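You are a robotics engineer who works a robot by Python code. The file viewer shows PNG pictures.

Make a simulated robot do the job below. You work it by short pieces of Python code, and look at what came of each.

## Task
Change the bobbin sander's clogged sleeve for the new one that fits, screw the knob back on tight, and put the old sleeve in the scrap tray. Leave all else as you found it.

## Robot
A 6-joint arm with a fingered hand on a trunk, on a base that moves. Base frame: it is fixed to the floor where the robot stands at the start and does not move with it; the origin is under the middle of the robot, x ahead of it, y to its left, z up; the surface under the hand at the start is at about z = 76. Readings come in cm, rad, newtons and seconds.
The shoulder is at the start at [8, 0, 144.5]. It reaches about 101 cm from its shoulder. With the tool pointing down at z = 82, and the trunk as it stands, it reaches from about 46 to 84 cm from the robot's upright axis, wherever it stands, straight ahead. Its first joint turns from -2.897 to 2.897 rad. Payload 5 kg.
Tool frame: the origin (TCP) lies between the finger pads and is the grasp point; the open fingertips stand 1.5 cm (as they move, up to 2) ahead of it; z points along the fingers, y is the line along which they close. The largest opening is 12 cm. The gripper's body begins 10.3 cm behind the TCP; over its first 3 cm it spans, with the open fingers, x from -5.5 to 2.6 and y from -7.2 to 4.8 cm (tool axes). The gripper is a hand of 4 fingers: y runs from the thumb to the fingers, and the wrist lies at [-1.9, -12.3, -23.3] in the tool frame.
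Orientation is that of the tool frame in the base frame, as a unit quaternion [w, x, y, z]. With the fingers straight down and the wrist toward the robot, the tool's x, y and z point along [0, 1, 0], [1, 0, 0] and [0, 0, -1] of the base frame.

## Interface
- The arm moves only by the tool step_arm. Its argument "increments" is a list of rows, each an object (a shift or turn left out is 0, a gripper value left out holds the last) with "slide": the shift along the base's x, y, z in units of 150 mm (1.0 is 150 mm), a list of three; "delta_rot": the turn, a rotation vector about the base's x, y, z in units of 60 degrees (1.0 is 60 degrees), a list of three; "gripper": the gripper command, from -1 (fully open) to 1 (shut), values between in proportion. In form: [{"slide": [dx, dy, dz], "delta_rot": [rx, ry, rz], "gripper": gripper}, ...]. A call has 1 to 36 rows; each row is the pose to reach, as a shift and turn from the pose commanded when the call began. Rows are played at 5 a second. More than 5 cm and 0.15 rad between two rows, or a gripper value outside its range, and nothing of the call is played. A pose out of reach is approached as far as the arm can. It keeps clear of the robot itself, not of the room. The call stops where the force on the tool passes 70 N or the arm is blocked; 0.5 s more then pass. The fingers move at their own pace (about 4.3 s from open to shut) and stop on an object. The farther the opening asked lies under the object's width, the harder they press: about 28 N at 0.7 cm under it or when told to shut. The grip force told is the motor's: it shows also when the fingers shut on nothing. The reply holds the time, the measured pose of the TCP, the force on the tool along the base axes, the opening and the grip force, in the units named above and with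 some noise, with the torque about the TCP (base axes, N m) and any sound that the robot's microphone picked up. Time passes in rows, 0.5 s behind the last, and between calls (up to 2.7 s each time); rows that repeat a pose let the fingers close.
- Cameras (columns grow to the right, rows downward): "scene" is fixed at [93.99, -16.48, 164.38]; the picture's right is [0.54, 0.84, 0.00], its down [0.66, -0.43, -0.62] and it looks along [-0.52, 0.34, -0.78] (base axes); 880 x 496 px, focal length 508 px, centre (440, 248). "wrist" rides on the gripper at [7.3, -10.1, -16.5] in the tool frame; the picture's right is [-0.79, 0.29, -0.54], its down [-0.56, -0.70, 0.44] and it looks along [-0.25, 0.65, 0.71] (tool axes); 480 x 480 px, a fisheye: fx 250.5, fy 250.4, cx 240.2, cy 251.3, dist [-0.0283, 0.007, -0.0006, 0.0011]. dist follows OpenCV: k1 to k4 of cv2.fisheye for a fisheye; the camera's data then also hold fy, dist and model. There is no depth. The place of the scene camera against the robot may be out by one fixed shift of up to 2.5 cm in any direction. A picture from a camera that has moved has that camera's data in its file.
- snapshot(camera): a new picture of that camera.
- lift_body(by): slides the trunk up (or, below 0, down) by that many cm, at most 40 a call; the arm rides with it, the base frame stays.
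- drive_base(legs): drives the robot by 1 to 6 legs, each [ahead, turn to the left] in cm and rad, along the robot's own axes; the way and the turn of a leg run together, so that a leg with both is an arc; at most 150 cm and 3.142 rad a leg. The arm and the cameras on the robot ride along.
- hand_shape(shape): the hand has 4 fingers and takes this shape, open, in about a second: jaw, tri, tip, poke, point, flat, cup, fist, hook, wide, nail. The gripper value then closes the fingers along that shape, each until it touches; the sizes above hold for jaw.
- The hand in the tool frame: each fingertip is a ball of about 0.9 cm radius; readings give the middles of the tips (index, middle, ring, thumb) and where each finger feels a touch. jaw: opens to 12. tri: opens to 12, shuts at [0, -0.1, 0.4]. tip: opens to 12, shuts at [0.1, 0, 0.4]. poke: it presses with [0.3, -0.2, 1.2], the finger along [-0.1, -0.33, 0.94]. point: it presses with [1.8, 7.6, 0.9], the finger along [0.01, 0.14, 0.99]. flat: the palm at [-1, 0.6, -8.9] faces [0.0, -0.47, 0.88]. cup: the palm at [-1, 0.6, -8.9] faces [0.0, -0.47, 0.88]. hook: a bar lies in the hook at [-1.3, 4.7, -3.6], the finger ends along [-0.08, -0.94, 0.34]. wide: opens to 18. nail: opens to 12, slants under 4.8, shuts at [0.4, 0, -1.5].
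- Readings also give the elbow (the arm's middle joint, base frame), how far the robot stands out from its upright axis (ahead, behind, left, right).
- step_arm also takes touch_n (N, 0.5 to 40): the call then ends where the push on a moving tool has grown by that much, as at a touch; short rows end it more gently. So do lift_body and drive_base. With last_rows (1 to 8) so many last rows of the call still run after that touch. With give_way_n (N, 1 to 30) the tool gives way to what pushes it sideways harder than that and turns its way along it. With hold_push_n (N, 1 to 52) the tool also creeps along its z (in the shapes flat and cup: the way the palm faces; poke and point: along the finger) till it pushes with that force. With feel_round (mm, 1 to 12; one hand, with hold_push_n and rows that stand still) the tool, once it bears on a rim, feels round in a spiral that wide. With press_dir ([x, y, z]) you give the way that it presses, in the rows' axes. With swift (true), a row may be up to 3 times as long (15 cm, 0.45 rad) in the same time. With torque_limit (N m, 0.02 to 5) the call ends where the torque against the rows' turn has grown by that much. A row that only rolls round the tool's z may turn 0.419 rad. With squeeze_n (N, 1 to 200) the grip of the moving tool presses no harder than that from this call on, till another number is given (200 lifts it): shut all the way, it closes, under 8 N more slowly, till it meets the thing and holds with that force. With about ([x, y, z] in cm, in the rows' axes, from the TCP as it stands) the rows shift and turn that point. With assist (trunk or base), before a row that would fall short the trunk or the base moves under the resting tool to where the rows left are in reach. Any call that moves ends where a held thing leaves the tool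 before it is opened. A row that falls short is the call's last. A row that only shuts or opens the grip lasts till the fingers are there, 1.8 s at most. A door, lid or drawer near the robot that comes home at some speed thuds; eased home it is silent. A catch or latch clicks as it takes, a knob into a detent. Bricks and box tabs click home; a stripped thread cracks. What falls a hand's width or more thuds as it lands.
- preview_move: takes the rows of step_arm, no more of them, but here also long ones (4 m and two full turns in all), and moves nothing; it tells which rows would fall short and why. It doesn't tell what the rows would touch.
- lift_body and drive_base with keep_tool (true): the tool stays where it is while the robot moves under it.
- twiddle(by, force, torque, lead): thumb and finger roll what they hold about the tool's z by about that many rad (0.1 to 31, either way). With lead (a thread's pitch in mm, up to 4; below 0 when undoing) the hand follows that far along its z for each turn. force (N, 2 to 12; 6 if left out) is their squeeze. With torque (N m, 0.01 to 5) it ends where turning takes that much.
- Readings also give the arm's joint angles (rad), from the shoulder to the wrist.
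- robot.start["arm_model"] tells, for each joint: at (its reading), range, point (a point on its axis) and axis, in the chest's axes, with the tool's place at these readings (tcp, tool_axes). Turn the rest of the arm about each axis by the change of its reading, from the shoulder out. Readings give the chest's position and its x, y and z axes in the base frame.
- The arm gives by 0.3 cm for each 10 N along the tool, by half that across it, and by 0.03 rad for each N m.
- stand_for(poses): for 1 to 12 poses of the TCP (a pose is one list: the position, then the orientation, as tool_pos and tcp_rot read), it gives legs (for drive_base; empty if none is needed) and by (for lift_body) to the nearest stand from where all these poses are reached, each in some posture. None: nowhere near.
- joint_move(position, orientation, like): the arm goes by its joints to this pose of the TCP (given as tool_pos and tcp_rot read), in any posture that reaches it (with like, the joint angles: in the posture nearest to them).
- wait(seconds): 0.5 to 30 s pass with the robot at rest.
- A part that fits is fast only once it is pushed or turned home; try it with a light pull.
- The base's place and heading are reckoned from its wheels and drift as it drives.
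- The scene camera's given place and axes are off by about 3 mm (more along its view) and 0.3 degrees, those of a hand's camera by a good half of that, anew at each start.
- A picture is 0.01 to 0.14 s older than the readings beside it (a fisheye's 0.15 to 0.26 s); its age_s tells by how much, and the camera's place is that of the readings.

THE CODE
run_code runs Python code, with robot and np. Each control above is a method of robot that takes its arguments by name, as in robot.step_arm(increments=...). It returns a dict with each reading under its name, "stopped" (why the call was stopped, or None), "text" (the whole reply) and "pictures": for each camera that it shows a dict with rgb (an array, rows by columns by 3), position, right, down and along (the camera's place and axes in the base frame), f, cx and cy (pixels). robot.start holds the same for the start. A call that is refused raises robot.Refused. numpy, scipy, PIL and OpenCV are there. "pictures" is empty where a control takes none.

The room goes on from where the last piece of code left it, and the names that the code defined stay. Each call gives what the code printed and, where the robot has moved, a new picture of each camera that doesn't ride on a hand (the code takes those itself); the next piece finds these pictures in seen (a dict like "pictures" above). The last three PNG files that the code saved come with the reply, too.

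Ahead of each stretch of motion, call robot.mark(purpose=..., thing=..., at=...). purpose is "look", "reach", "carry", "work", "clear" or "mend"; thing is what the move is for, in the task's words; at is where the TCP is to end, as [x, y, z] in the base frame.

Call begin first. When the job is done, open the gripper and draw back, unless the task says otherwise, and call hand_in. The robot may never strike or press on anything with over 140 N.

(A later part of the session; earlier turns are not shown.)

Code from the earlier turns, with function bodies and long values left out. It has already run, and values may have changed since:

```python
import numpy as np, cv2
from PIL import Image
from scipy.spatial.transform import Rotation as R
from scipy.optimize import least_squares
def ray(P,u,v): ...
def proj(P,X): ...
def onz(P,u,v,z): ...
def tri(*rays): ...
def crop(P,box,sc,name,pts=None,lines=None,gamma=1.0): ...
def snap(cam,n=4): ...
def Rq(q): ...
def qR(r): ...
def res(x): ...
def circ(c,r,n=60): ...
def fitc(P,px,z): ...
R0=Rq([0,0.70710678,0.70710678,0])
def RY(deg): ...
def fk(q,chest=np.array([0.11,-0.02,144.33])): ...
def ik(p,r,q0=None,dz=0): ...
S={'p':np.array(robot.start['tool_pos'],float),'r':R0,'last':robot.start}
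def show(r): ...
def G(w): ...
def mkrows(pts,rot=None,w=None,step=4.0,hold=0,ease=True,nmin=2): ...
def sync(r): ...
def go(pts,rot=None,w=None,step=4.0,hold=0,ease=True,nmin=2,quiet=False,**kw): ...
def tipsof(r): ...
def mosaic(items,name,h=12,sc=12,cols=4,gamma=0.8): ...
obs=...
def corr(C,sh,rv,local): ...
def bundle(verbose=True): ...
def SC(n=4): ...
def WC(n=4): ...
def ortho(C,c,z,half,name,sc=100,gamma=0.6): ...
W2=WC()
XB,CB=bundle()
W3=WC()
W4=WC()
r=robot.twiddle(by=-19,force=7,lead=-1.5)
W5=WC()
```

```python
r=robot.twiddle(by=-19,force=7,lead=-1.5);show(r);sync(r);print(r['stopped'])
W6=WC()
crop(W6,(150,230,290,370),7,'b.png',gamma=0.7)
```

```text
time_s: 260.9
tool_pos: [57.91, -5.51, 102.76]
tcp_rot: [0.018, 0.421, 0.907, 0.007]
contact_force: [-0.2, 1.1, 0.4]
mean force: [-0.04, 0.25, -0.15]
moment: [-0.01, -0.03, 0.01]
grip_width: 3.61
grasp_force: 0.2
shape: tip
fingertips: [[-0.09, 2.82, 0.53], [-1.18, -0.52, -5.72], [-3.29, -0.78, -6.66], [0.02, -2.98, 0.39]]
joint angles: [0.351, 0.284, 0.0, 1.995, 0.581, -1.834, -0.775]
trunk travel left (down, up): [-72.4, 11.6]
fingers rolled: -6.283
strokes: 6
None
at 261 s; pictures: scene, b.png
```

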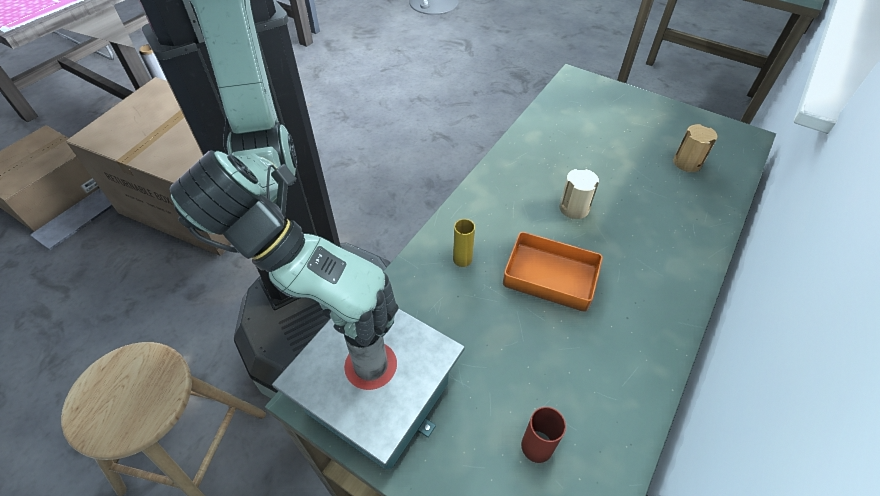

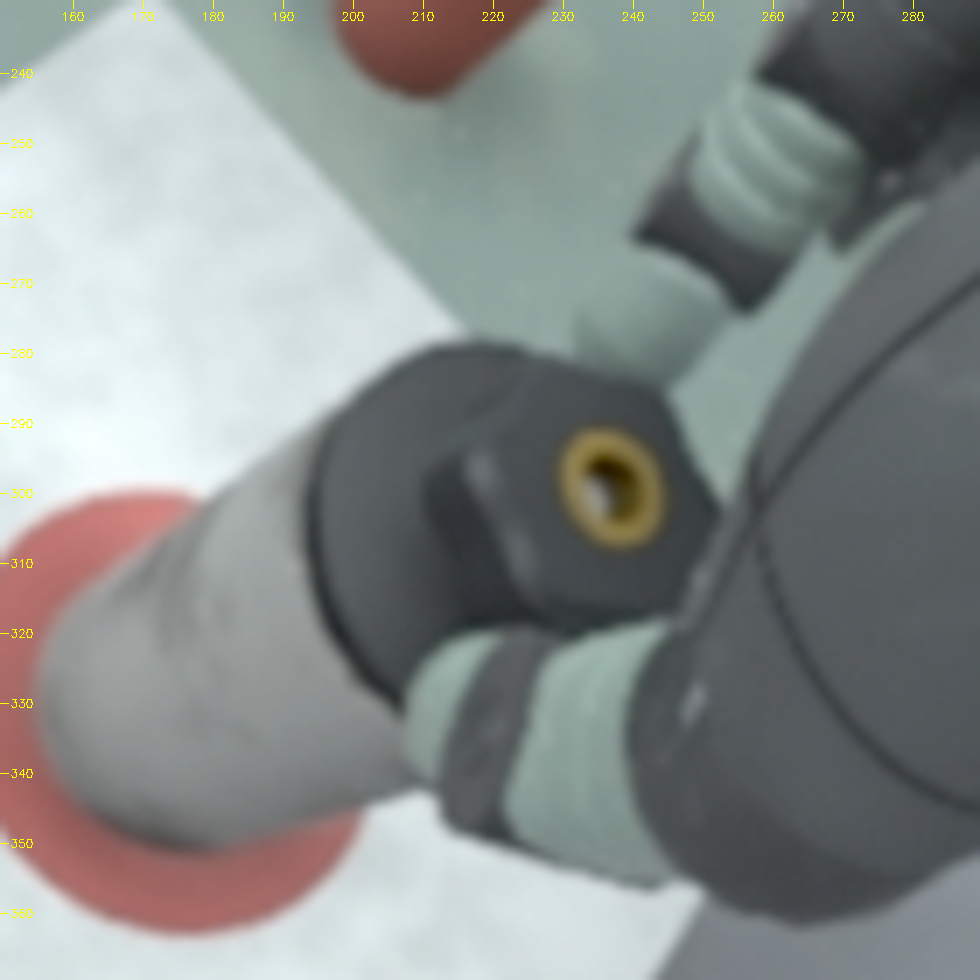

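```python
def brass(C,c=(238,299),h=14):
    a=C['rgb'].astype(float)[c[1]-h:c[1]+h,c[0]-h:c[0]+h]
    a=cv2.resize(a,None,fx=8,fy=8,interpolation=cv2.INTER_CUBIC)
    s=a[...,0]-a[...,2];m=(s>0.45*np.percentile(s,98)).astype(np.uint8)
    cn=max(cv2.findContours(m,cv2.RETR_EXTERNAL,cv2.CHAIN_APPROX_NONE)[0],key=len)
    (x,y),ax,an=cv2.fitEllipse(cn)
    return np.array([(x+.5)/8-.5+c[0]-h,(y+.5)/8-.5+c[1]-h]),np.array(ax)/8
def ringfit(C):
    a=ortho(C,[57.96,-5.61],88.85,6,None,40,1).astype(float)
    s=a[...,0]-a[...,1];m=(s>0.5*np.percentile(s,99)).astype(np.uint8)
    cn=np.vstack(cv2.findContours(m,cv2.RETR_EXTERNAL,cv2.CHAIN_APPROX_NONE)[0])[:,0]
    X=np.c_[(cn[:,0]+.5)/40-6,6-(cn[:,1]+.5)/40];p=np.array([0,0,4.2])
    for th in (0.6,0.25,0.12):
        Y=X[abs(np.linalg.norm(X-p[:2],axis=1)-p[2])<th]
        p=least_squares(lambda p:np.linalg.norm(Y-p[:2],axis=1)-p[2],p,loss='soft_l1',f_scale=.05).x
    return p
T=[]
for C in (W2,W3,W4,W5,W6):
    b,ax=brass(C);p=ringfit(C)
    dpx=proj(C,[57.96+p[0],-5.61+p[1],88.85])[0]-proj(C,[57.96,-5.61,88.85])[0]
    print(b,ax,p,tri(ray(C,*b),(np.array([57.96,-5.61,0]),np.array([0,0,1.])))[0],tri(ray(C,*(b-dpx)),(np.array([57.96,-5.61,0]),np.array([0,0,1.])))[0])
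    T.append(np.array(Image.fromarray((255*(C['rgb']/255)**.6).astype(np.uint8)).crop((185,275,260,335)).resize((525,420),Image.BICUBIC)))
T.append(0*T[0])
Image.fromarray(np.vstack([np.hstack(T[i:i+2]) for i in (0,2,4)])).save('a.png')
```

```text
[237.54 299.17] [14.53 17.66] [-0.09  0.18  4.11] [ 57.98  -5.58 102.11] [ 57.96  -5.61 102.28]
[237.06 299.38] [14.12 17.38] [0.07 0.12 4.12] [ 57.99  -5.57 102.46] [ 57.97  -5.6  102.46]
[237.76 300.44] [14.01 17.5 ] [-0.11  0.26  4.11] [ 57.95  -5.5  102.48] [ 57.96  -5.59 102.56]
[238.27 299.49] [13.58 17.48] [-0.1   0.23  4.12] [ 57.95  -5.52 102.61] [ 57.96  -5.6  102.68]
[236.9  299.19] [13.5  17.41] [-0.13  0.24  4.12] [ 57.95  -5.52 102.69] [ 57.96  -5.6  102.78]
at 261 s; pictures: a.png
```

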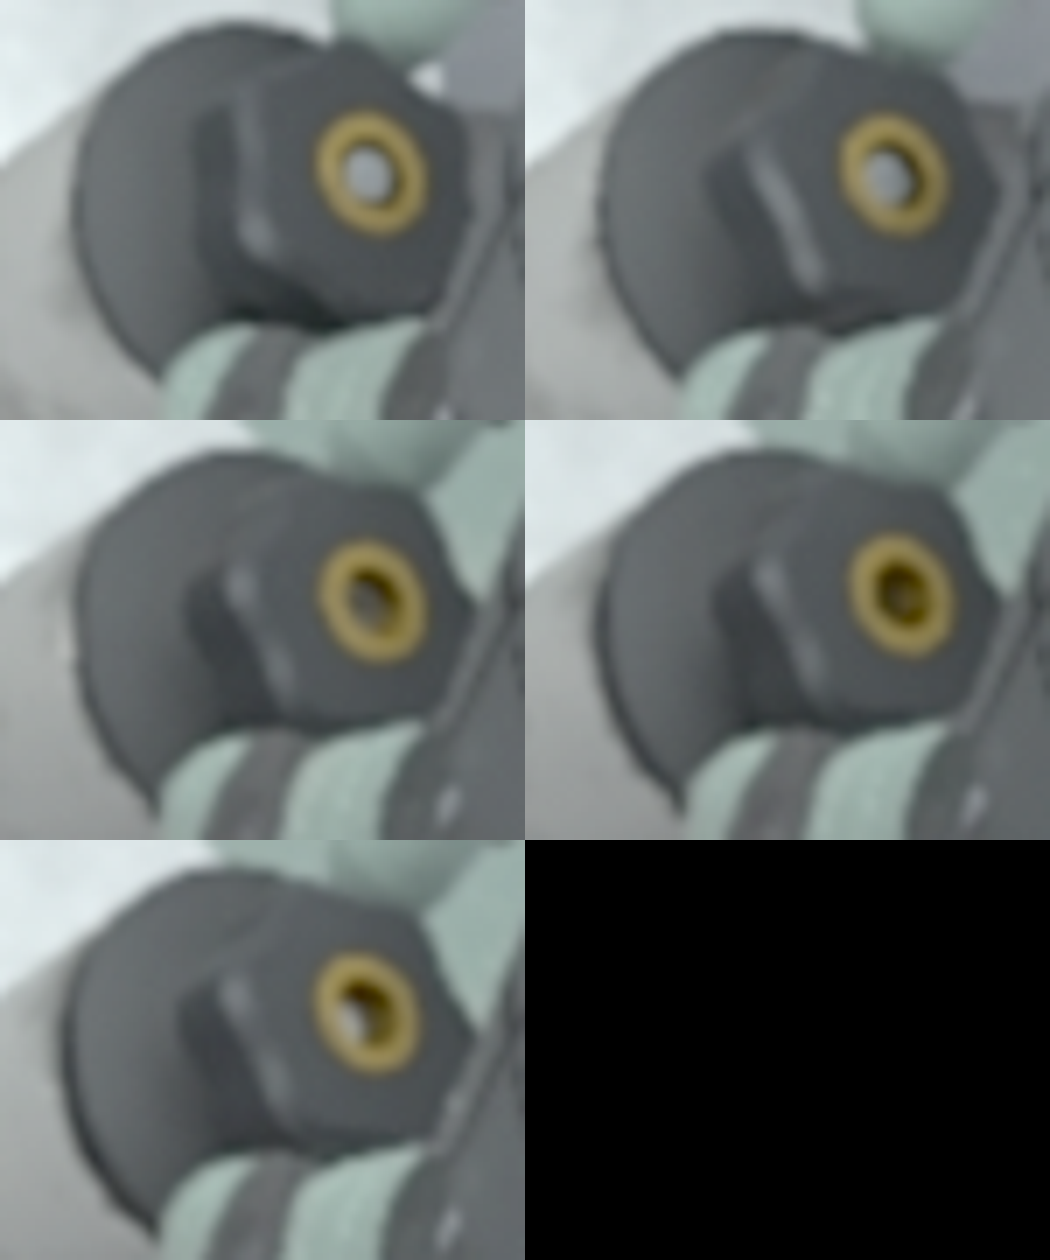

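```python
def knobz(C):
    b,ax=brass(C);p=ringfit(C)
    dpx=proj(C,[57.96+p[0],-5.61+p[1],88.85])[0]-proj(C,[57.96,-5.61,88.85])[0]
    return b,tri(ray(C,*(b-dpx)),(np.array([57.96,-5.61,0]),np.array([0,0,1.])))
r=robot.twiddle(by=-19,force=7,lead=-1.2);show(r);sync(r);print(r['stopped'])
W7=WC();print(knobz(W7))
crop(W7,(150,230,290,370),7,'b.png',gamma=0.7)
```

```text
time_s: 280.2
tool_pos: [57.84, -5.59, 103.32]
tcp_rot: [0.02, 0.42, 0.907, 0.008]
contact_force: [0.2, -0.2, -1.0]
moment: [0.01, -0.02, 0.0]
grip_width: 2.65
grasp_force: 7.1
shape: tip
fingertips: [[0.12, 2.22, 0.54], [-1.03, -0.19, -6.97], [-3.26, -0.49, -7.78], [0.08, -2.46, 0.32]]
touch: [[0.16, 1.57, 0.52], -, -, [-0.05, -1.63, 0.4]]
joint angles: [0.354, 0.29, 0.0, 2.005, 0.59, -1.843, -0.771]
trunk travel left (down, up): [-72.4, 11.6]
fingers rolled: -2.094
strokes: 2
stopped: it has come off its thread and is still held
it has come off its thread and is still held
(array([236.95, 299.28]), (array([ 57.96,  -5.62, 103.34]), [np.float64(0.010067728325594912), np.float64(0.01006772832559522)]))
at 280 s; pictures: scene, b.png
```

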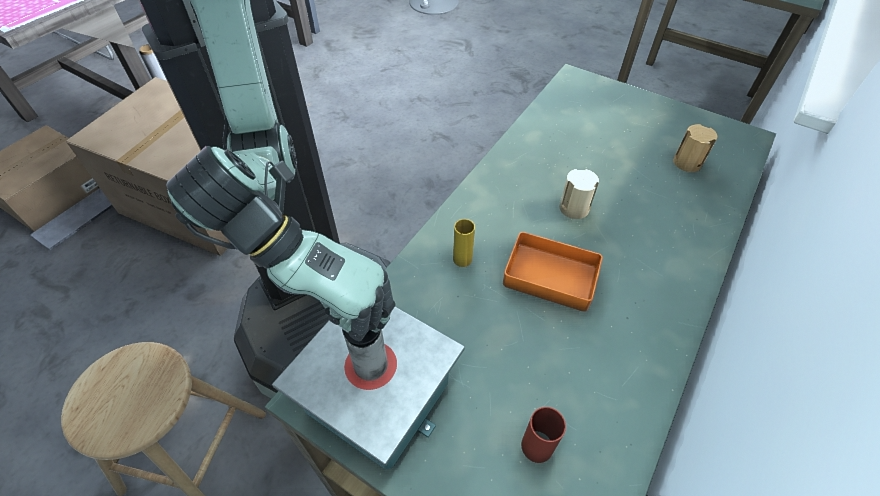

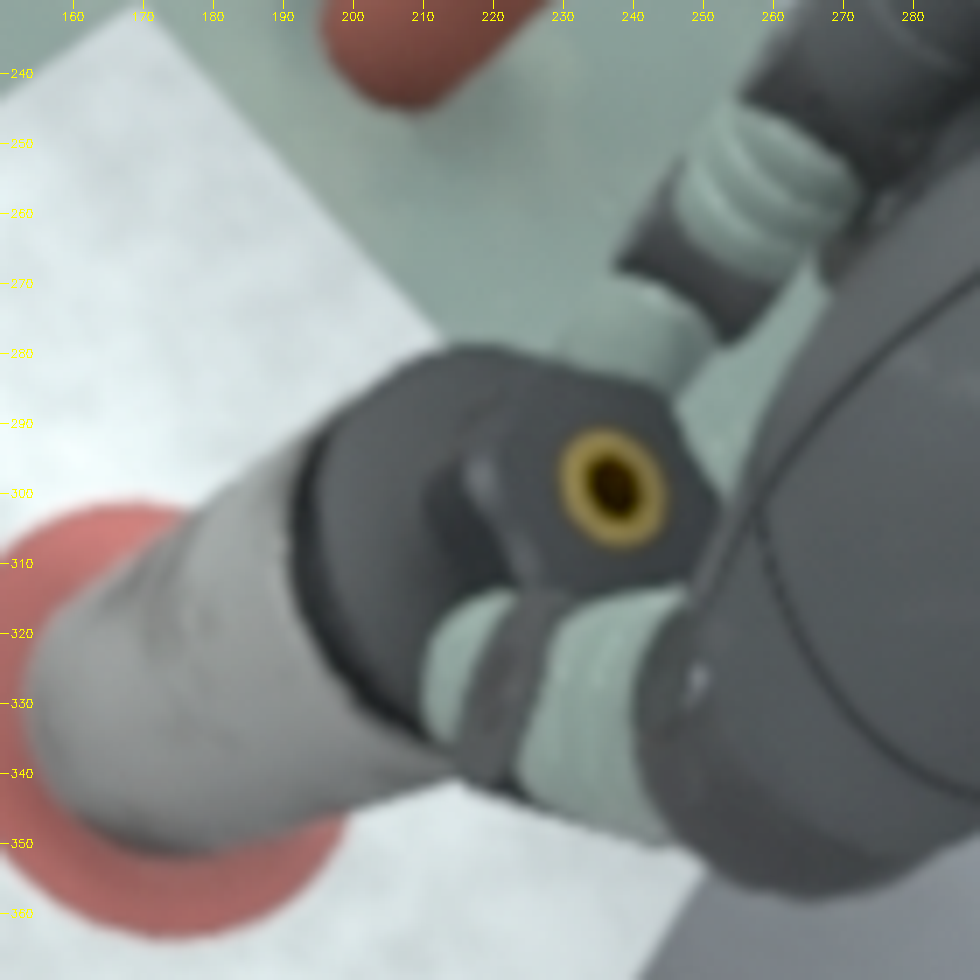

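```python
robot.mark(purpose='carry',thing='knob',at=[62,21,78.2])
r=robot.lift_body(by=5,touch_n=4);show(r);sync(r)
W8=WC();P8=SC()
crop(W8,(130,230,290,390),6,'b.png',gamma=0.7)
crop(P8,(320,280,420,400),9,'c.png',gamma=0.7)
```

```text
time_s: 283.8
tool_pos: [57.86, -5.64, 108.4]
tcp_rot: [0.02, 0.42, 0.907, 0.008]
contact_force: [-0.2, -0.1, -0.4]
moment: [-0.04, -0.02, -0.02]
grip_width: 2.44
grasp_force: 28.0
shape: tip
fingertips: [[0.19, 2.04, 0.46], [-1.14, -0.2, -6.91], [-3.3, -0.6, -7.66], [-0.02, -2.28, 0.36]]
touch: [[0.21, 1.52, 0.46], -, -, [-0.08, -1.61, 0.3]]
joint angles: [0.353, 0.293, 0.0, 2.009, 0.59, -1.848, -0.766]
trunk travel left (down, up): [-77.4, 6.6]
at 284 s; pictures: scene, b.png, c.png
```

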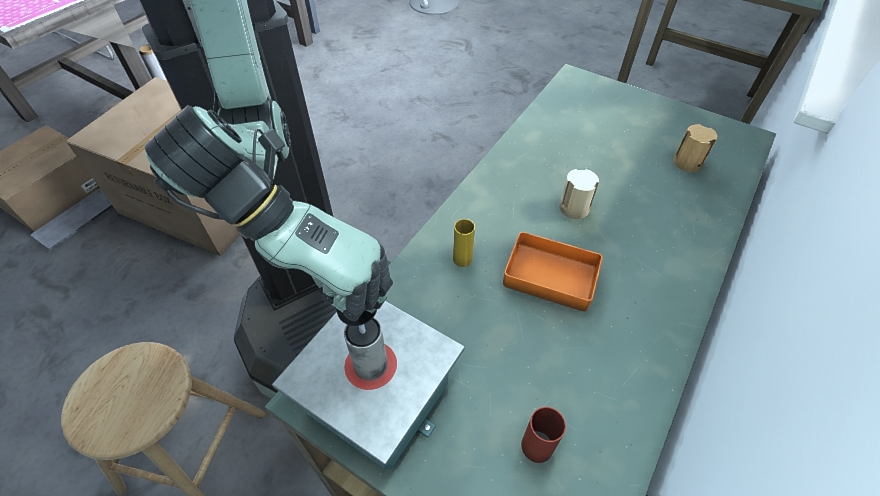

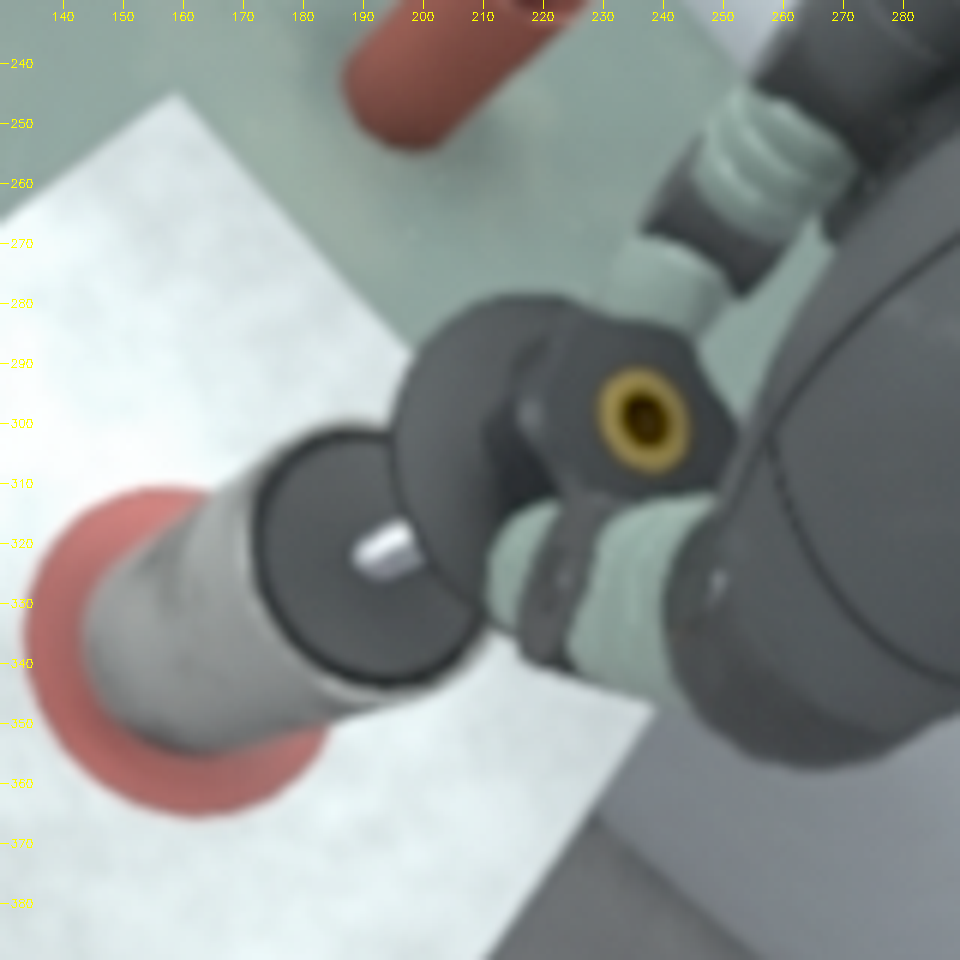

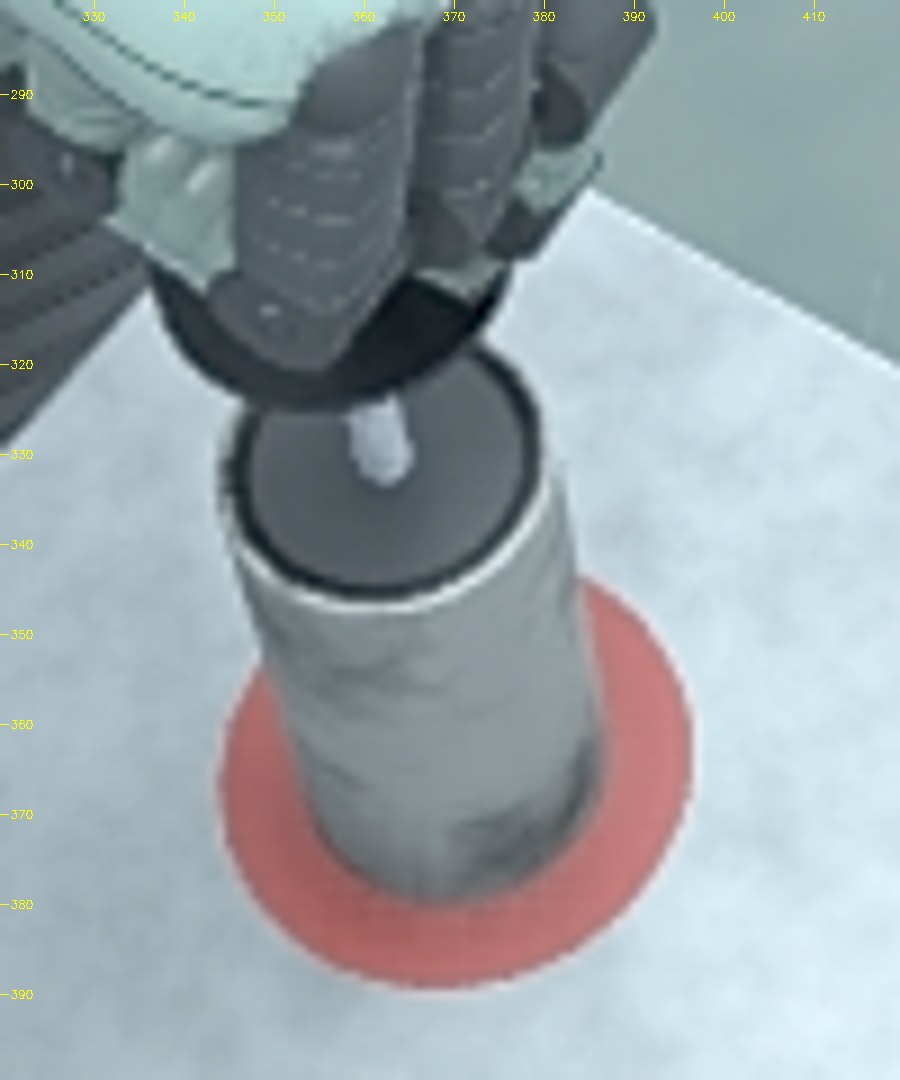

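```python
rot=R.from_euler('z',-30,degrees=True)*S['r']
path=[[60.5,10,105.5],[62,21,92],[62,21,80]]
print(robot.preview_move(increments=mkrows(path+[[62,21,77.5]],rot))['text'])
r=go(path,rot,step=3.5,squeeze_n=12,quiet=True)
r=go([[62,21,77.3]],step=0.4,ease=False,touch_n=2.5)
W9=WC();P9=SC()
crop(W9,(130,230,290,390),6,'b.png',gamma=0.7)
```

```text
every row is in reach
fingertips at the last pose, as now bent (base frame): [[63.9, 21.6, 77.1], [61.7, 20.1, 84.3], [61.8, 17.9, 85.2], [59.7, 20.7, 77.0]]
time_s: 289.1
tool_pos: [62.15, 21.42, 80.04]
tcp_rot: [0.022, 0.64, 0.768, 0.001]
contact_force: [0.6, -0.1, 1.8]
moment: [0.01, -0.01, 0.04]
grip_width: 0.01
grasp_force: 2.8
shape: tip
fingertips: [[0.28, 0.58, 0.54], [-1.11, -0.47, -6.25], [-3.32, -0.75, -7.03], [0.02, -0.92, 0.45]]
joint angles: [-0.403, 0.199, 0.0, 1.276, -0.218, -0.829, 0.304]
joints allow a turn about the tool's z of: [1.396, -1.571]
trunk travel left (down, up): [-77.2, 6.8]
stopped in row 2: the force on the tool changed by as much as was asked; the commanded pose now lies on the row's line, as far along as the tool got
at 290 s; pictures: scene, b.png
```

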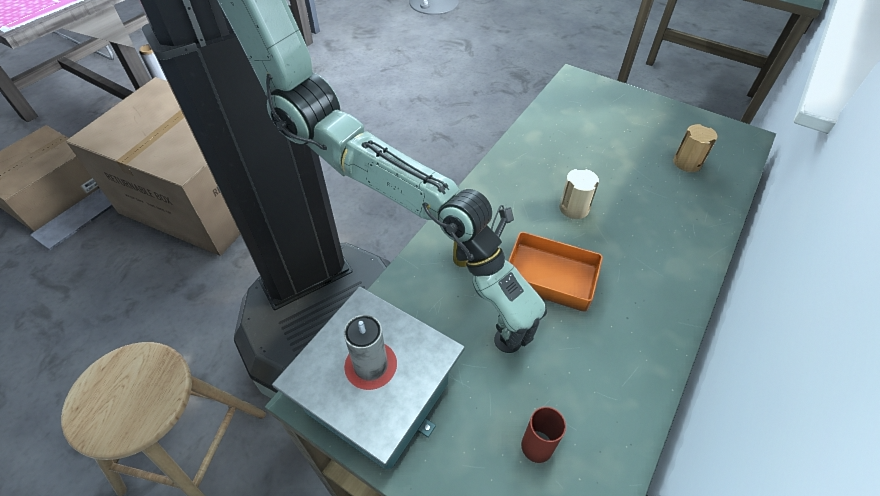

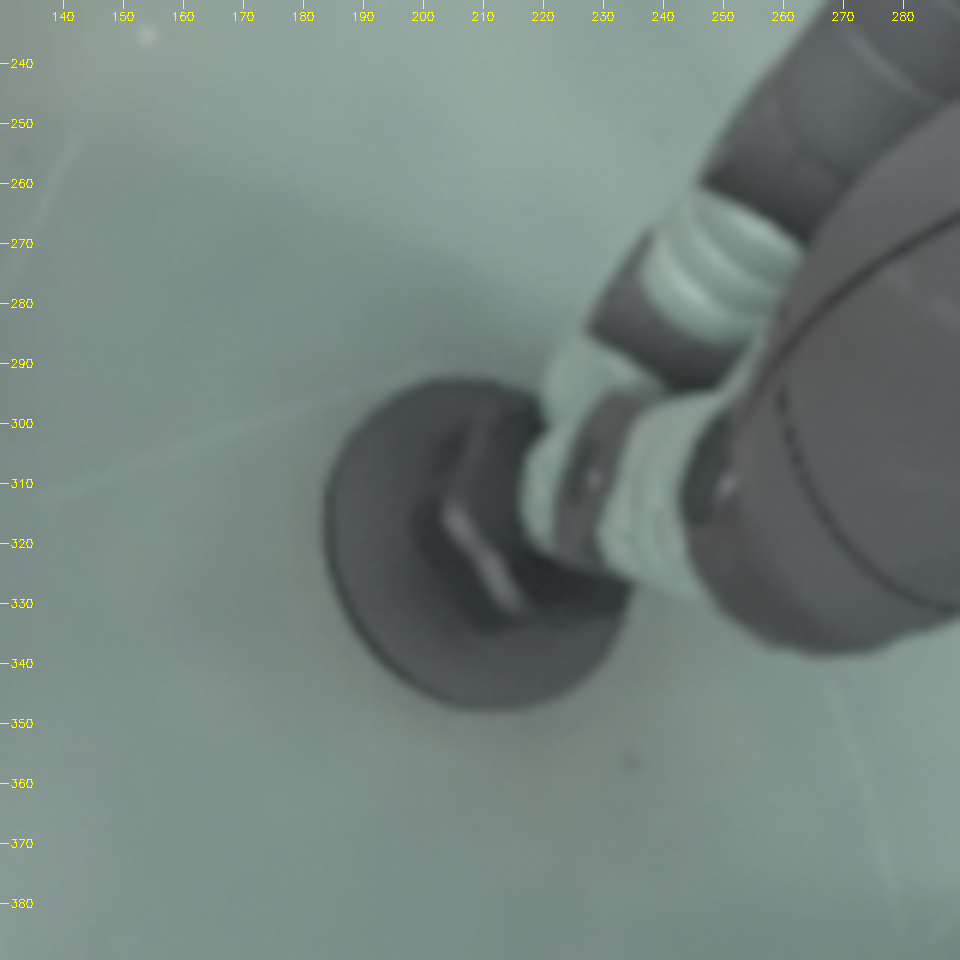

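```python
robot.mark(purpose='reach',thing='old sleeve',at=[57.9,-5.3,97.5])
r=go([[62.15,21.42,84],[61.5,18,99],[59,4,107],[57.88,-5.3,106]],R0,step=4)
r=robot.hand_shape(shape='tri');show(r)
W10=WC();P10=SC()
mod=np.vstack([circ([57.96,-5.61,99.7],2.72),circ([57.96,-5.61,88.85],4.2),tipsof(r)])
crop(W10,(130,230,290,390),6,'b.png',pts=proj(W10,mod),gamma=0.7)
crop(P10,(480,315,540,375),14,'c.png',gamma=0.7)
```

```text
time_s: 293.2
tool_pos: [58.03, -5.34, 106.04]
tcp_rot: [-0.001, 0.706, 0.708, 0.002]
contact_force: [-0.3, 0.3, -0.2]
moment: [0.0, -0.01, -0.01]
grip_width: 0.01
grasp_force: 3.1
shape: tip
fingertips: [[0.41, 0.27, 0.47], [-1.22, -0.4, -6.22], [-3.27, -0.72, -7.19], [-0.17, -1.22, 0.29]]
joint angles: [0.199, 0.161, 0.0, 2.133, 0.124, -1.656, -0.148]
joints allow a turn about the tool's z of: [1.222, -1.047]
trunk travel left (down, up): [-77.2, 6.8]
time_s: 294.1
tool_pos: [58.03, -5.31, 106.01]
tcp_rot: [-0.002, 0.706, 0.708, 0.002]
contact_force: [-0.3, -0.1, 0.7]
moment: [0.04, -0.01, 0.04]
grip_width: 10.74
grasp_force: 0.0
shape: tri
fingertips: [[1.12, 6.4, 0.5], [-1.21, 5.94, 0.39], [-3.31, -0.81, -6.59], [0.04, -6.81, 0.22]]
joint angles: [0.197, 0.161, 0.0, 2.133, 0.122, -1.656, -0.148]
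trunk travel left (down, up): [-77.2, 6.8]
at 295 s; pictures: scene, b.png, c.png
```

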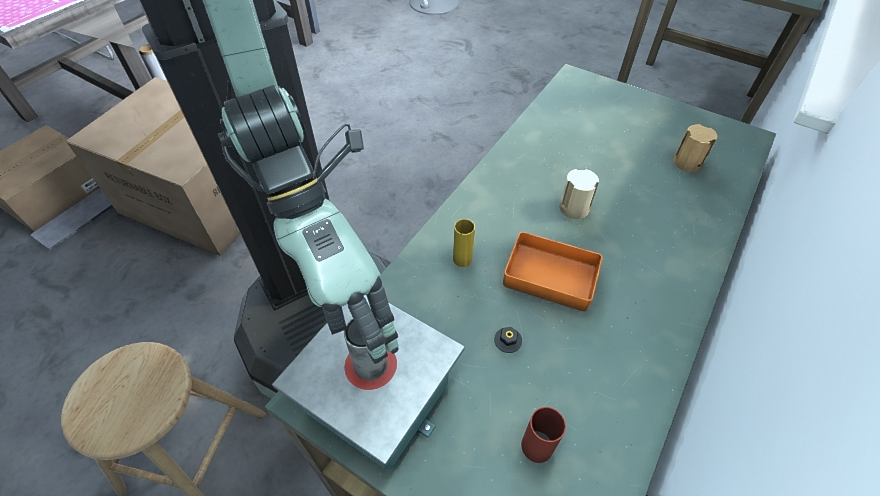

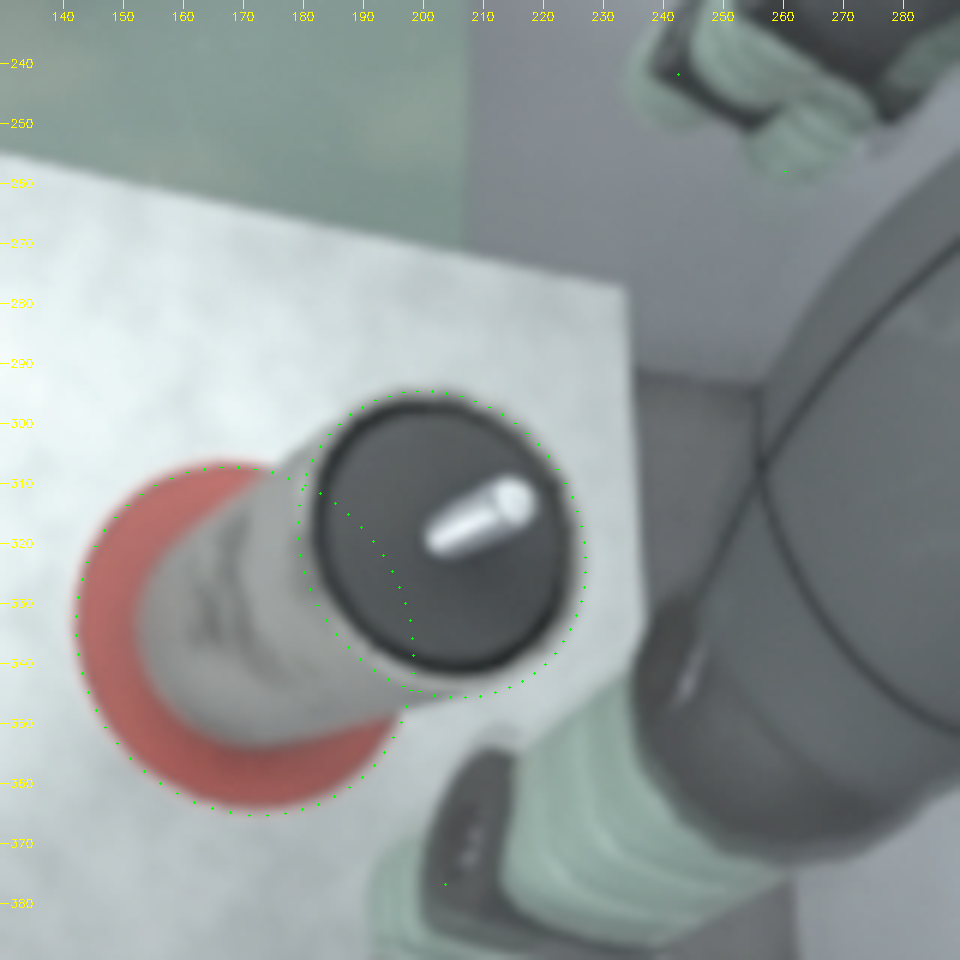

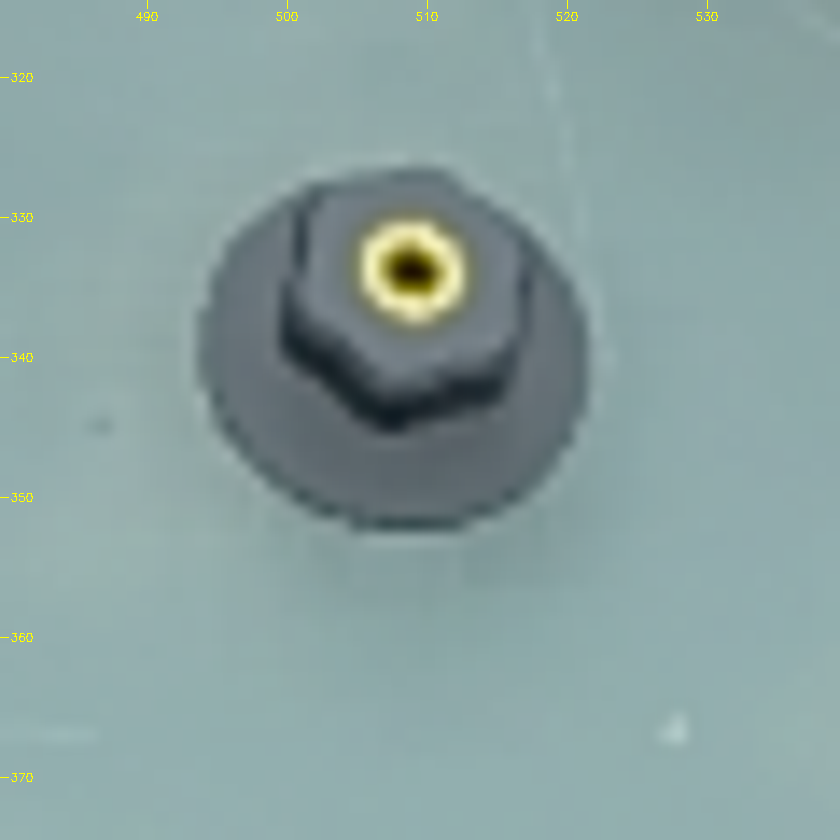

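```python
sync(r)
robot.mark(purpose='reach',thing='old sleeve',at=[57.96,-5.6,97.3])
r=go([[57.96,-5.6,97.3]],R0,w=7.2,step=2,quiet=True);print(r['stopped'],r['contact_force'])
r=robot.step_arm(increments=[{'gripper':1}]*3,squeeze_n=15);show(r)
W11=WC()
crop(W11,(130,200,330,400),5,'b.png',gamma=0.7)
```

```text
None [0.3, 0.0, 0.2]
time_s: 298.7
tool_pos: [57.95, -5.66, 97.27]
tcp_rot: [-0.001, 0.706, 0.708, 0.002]
contact_force: [0.2, 0.5, 0.2]
mean force: [0.03, -0.06, -0.06]
moment: [0.0, -0.01, 0.01]
grip_width: 4.4
grasp_force: 15.5
shape: tri
fingertips: [[1.22, 3.0, 0.52], [-1.15, 2.91, 0.45], [-3.27, -0.69, -7.48], [0.11, -3.43, 0.32]]
touch: [[1.11, 2.36, 0.51], [-0.96, 2.31, 0.44], -, [0.09, -2.75, 0.34]]
joint angles: [0.202, 0.058, 0.0, 1.976, 0.126, -1.4, -0.185]
joints allow a turn about the tool's z of: [1.571, -1.571]
trunk travel left (down, up): [-77.2, 6.8]
at 299 s; pictures: scene, b.png
```

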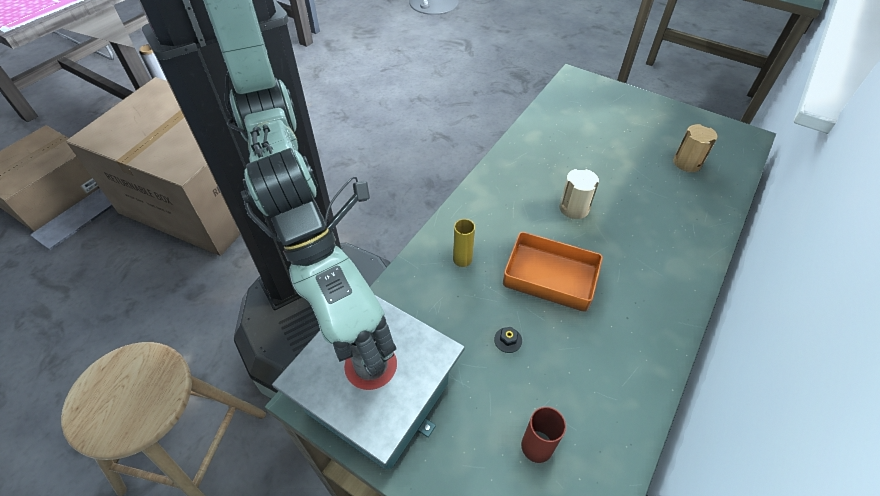

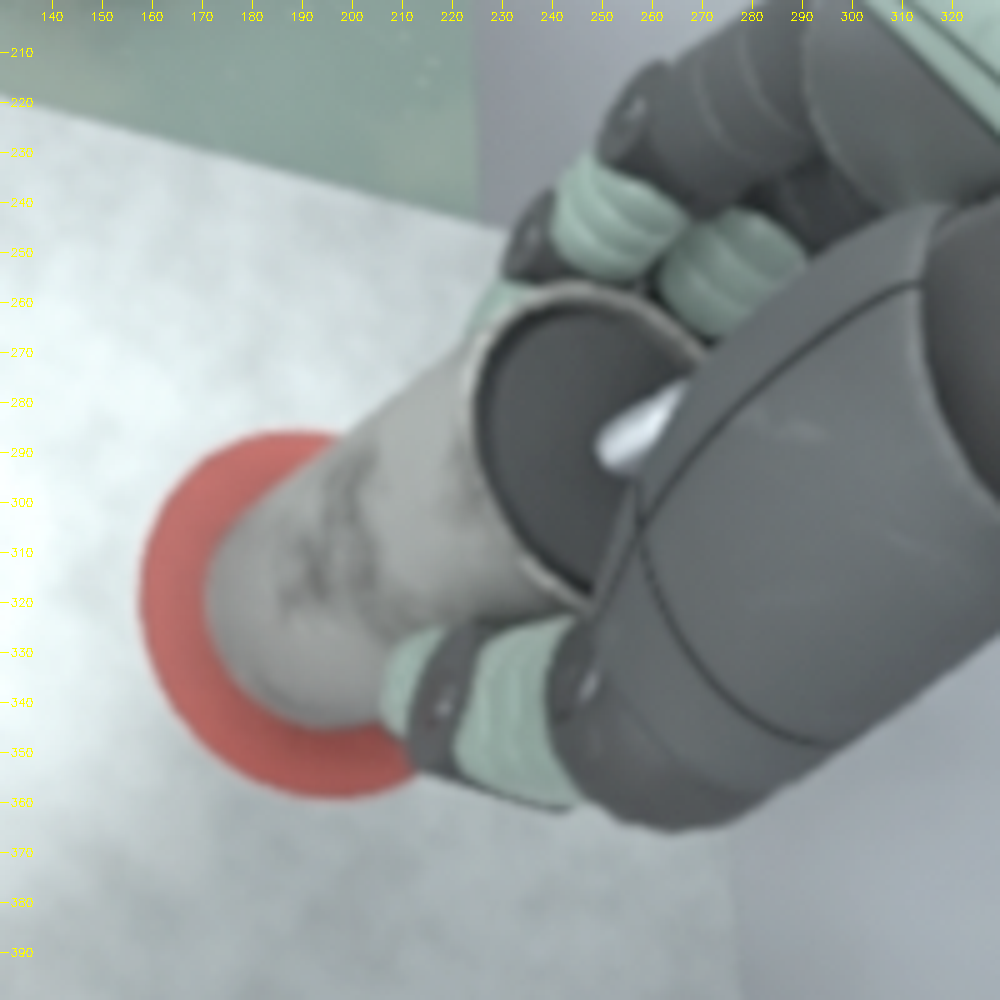

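```python
robot.mark(purpose='work',thing='old sleeve',at=[57.96,-5.6,112.5])
print(robot.preview_move(increments=mkrows([[57.96,-5.6,112.5]]))['text'])
r=go([[57.96,-5.6,112.5]],step=1.2,touch_n=15)
W12=WC();P12=SC()
crop(W12,(130,200,330,400),5,'b.png',gamma=0.7)
crop(P12,(310,270,420,400),8,'c.png',gamma=0.7)
```

```text
every row is in reach
fingertips at the last pose, as now bent (base frame): [[60.9, -4.5, 112.0], [60.8, -6.8, 112.1], [57.2, -9.0, 120.0], [54.5, -5.7, 112.2]]
time_s: 305.5
tool_pos: [57.79, -5.65, 112.45]
tcp_rot: [0.001, 0.706, 0.708, -0.002]
contact_force: [0.3, 0.6, -0.7]
moment: [-0.02, -0.01, 0.01]
grip_width: 4.34
grasp_force: 14.7
shape: tri
fingertips: [[1.07, 3.07, 0.44], [-1.15, 2.91, 0.45], [-3.33, -0.49, -7.76], [-0.01, -3.46, 0.32]]
touch: [[1.04, 2.39, 0.49], [-0.94, 2.28, 0.39], -, [0.07, -2.71, 0.39]]
joint angles: [0.195, 0.274, 0.0, 2.218, 0.119, -1.855, -0.129]
joints allow a turn about the tool's z of: [0.873, -0.698]
trunk travel left (down, up): [-77.2, 6.8]
at 305 s; pictures: scene, b.png, c.png
```

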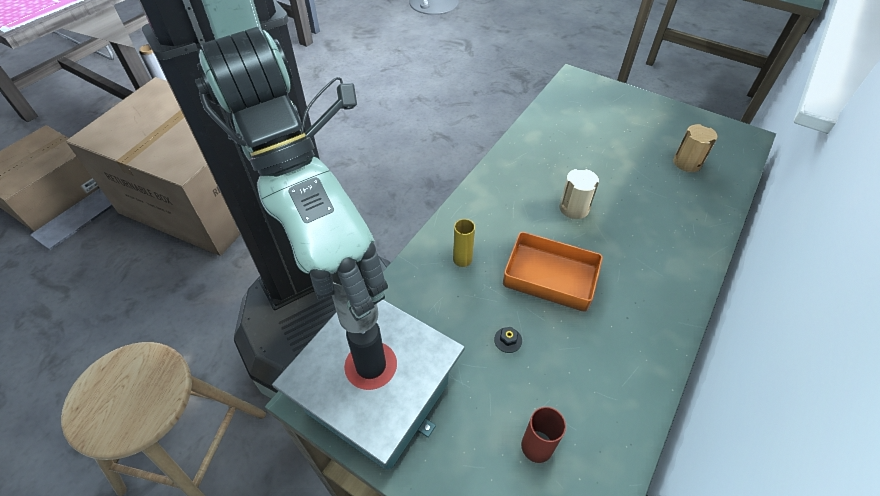

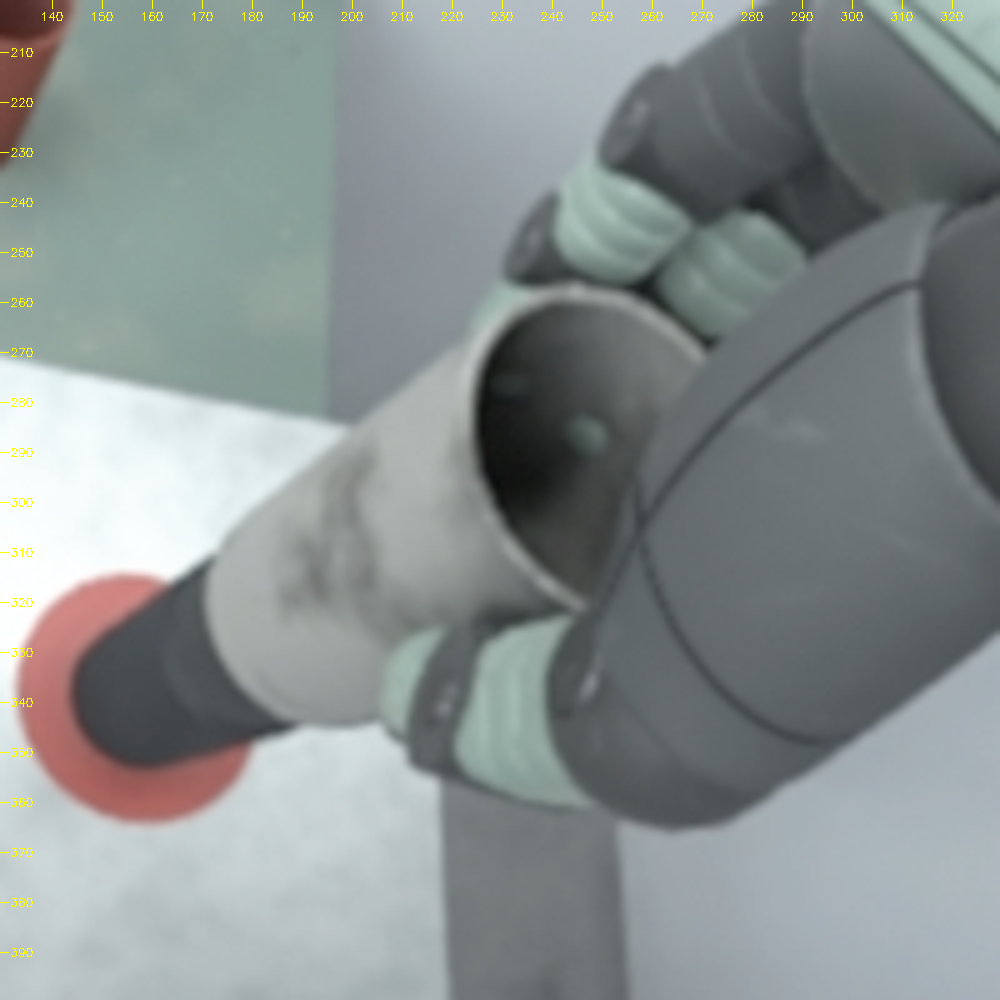

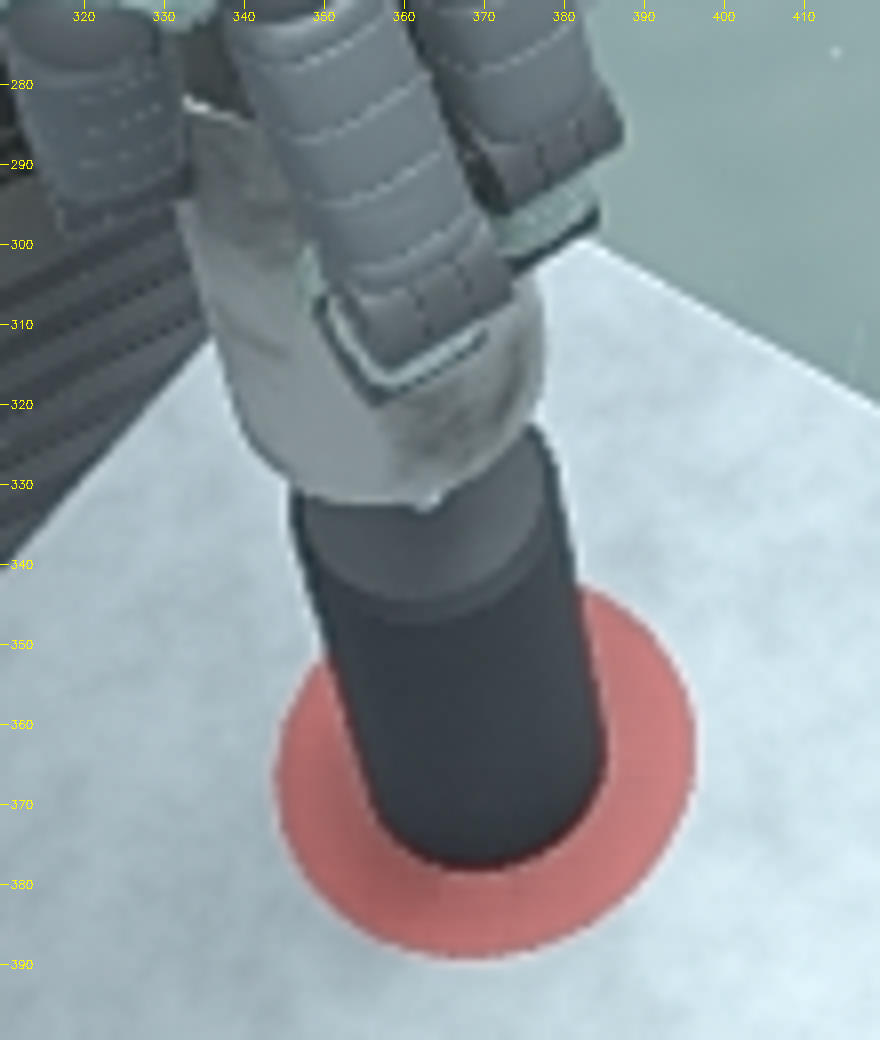

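```python
tc=np.array([onz(CB['P'],u,v,80.35) for u,v in [(519.5,232),(600.5,254.5),(590.5,299.5),(505.3,273.5)]]);print(tc,tc.mean(0))
T=tc.mean(0)
robot.mark(purpose='carry',thing='old sleeve',at=[T[0],T[1],84.8])
path=[[57.8,4,112.3],[55.5,27,103],[T[0],T[1],93],[T[0],T[1],86.3]]
pv=robot.preview_move(increments=mkrows(path+[[T[0],T[1],84]],RY(15)))['text'];print(pv)
assert pv.startswith('every row')
r=go(path,RY(15),step=3.2)
if not r['stopped'] and r['grip_width']>3.5:
    r=go([[T[0],T[1],83.8]],step=0.4,ease=False,touch_n=2.5)
W13=WC()
crop(W13,(80,180,330,430),4,'b.png',gamma=0.8)
```

```text
[[43.97 37.38 80.35]
 [58.   47.85 80.35]
 [65.11 38.32 80.35]
 [51.11 28.06 80.35]] [54.55 37.9  80.35]
every row is in reach
fingertips at the last pose, as now bent (base frame): [[57.1, 39.7, 83.5], [57.5, 37.5, 83.6], [54.8, 34.5, 91.8], [51.2, 36.9, 83.6]]
time_s: 310.8
tool_pos: [54.45, 37.77, 86.17]
tcp_rot: [0.003, 0.61, 0.792, -0.002]
contact_force: [-0.4, -0.2, -0.3]
moment: [0.02, 0.03, -0.02]
grip_width: 4.38
grasp_force: 15.2
shape: tri
fingertips: [[1.07, 3.07, 0.44], [-1.15, 2.91, 0.45], [-3.33, -0.49, -7.76], [-0.06, -3.41, 0.28]]
touch: [[0.99, 2.42, 0.49], [-0.83, 2.26, 0.35], -, [0.12, -2.67, 0.32]]
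joint angles: [-0.754, 0.251, 0.0, 1.395, -0.335, -1.086, 0.564]
joints allow a turn about the tool's z of: [1.396, -1.92]
trunk travel left (down, up): [-77.2, 6.8]
time_s: 312.7
tool_pos: [54.39, 37.86, 84.41]
tcp_rot: [0.003, 0.61, 0.792, -0.002]
contact_force: [0.5, 0.2, -0.5]
moment: [-0.03, -0.01, 0.0]
grip_width: 4.42
grasp_force: 15.0
shape: tri
fingertips: [[1.07, 3.07, 0.44], [-1.15, 2.91, 0.45], [-3.33, -0.49, -7.76], [-0.06, -3.41, 0.28]]
touch: [[1.0, 2.36, 0.51], [-0.89, 2.41, 0.4], -, [0.04, -2.74, 0.25]]
joint angles: [-0.756, 0.253, 0.0, 1.342, -0.346, -1.037, 0.585]
joints allow a turn about the tool's z of: [1.396, -1.92]
trunk travel left (down, up): [-77.2, 6.8]
stopped in row 7: the force on the tool changed by as much as was asked; the commanded pose now lies on the row's line, as far along as the tool got
at 313 s; pictures: scene, b.png
```

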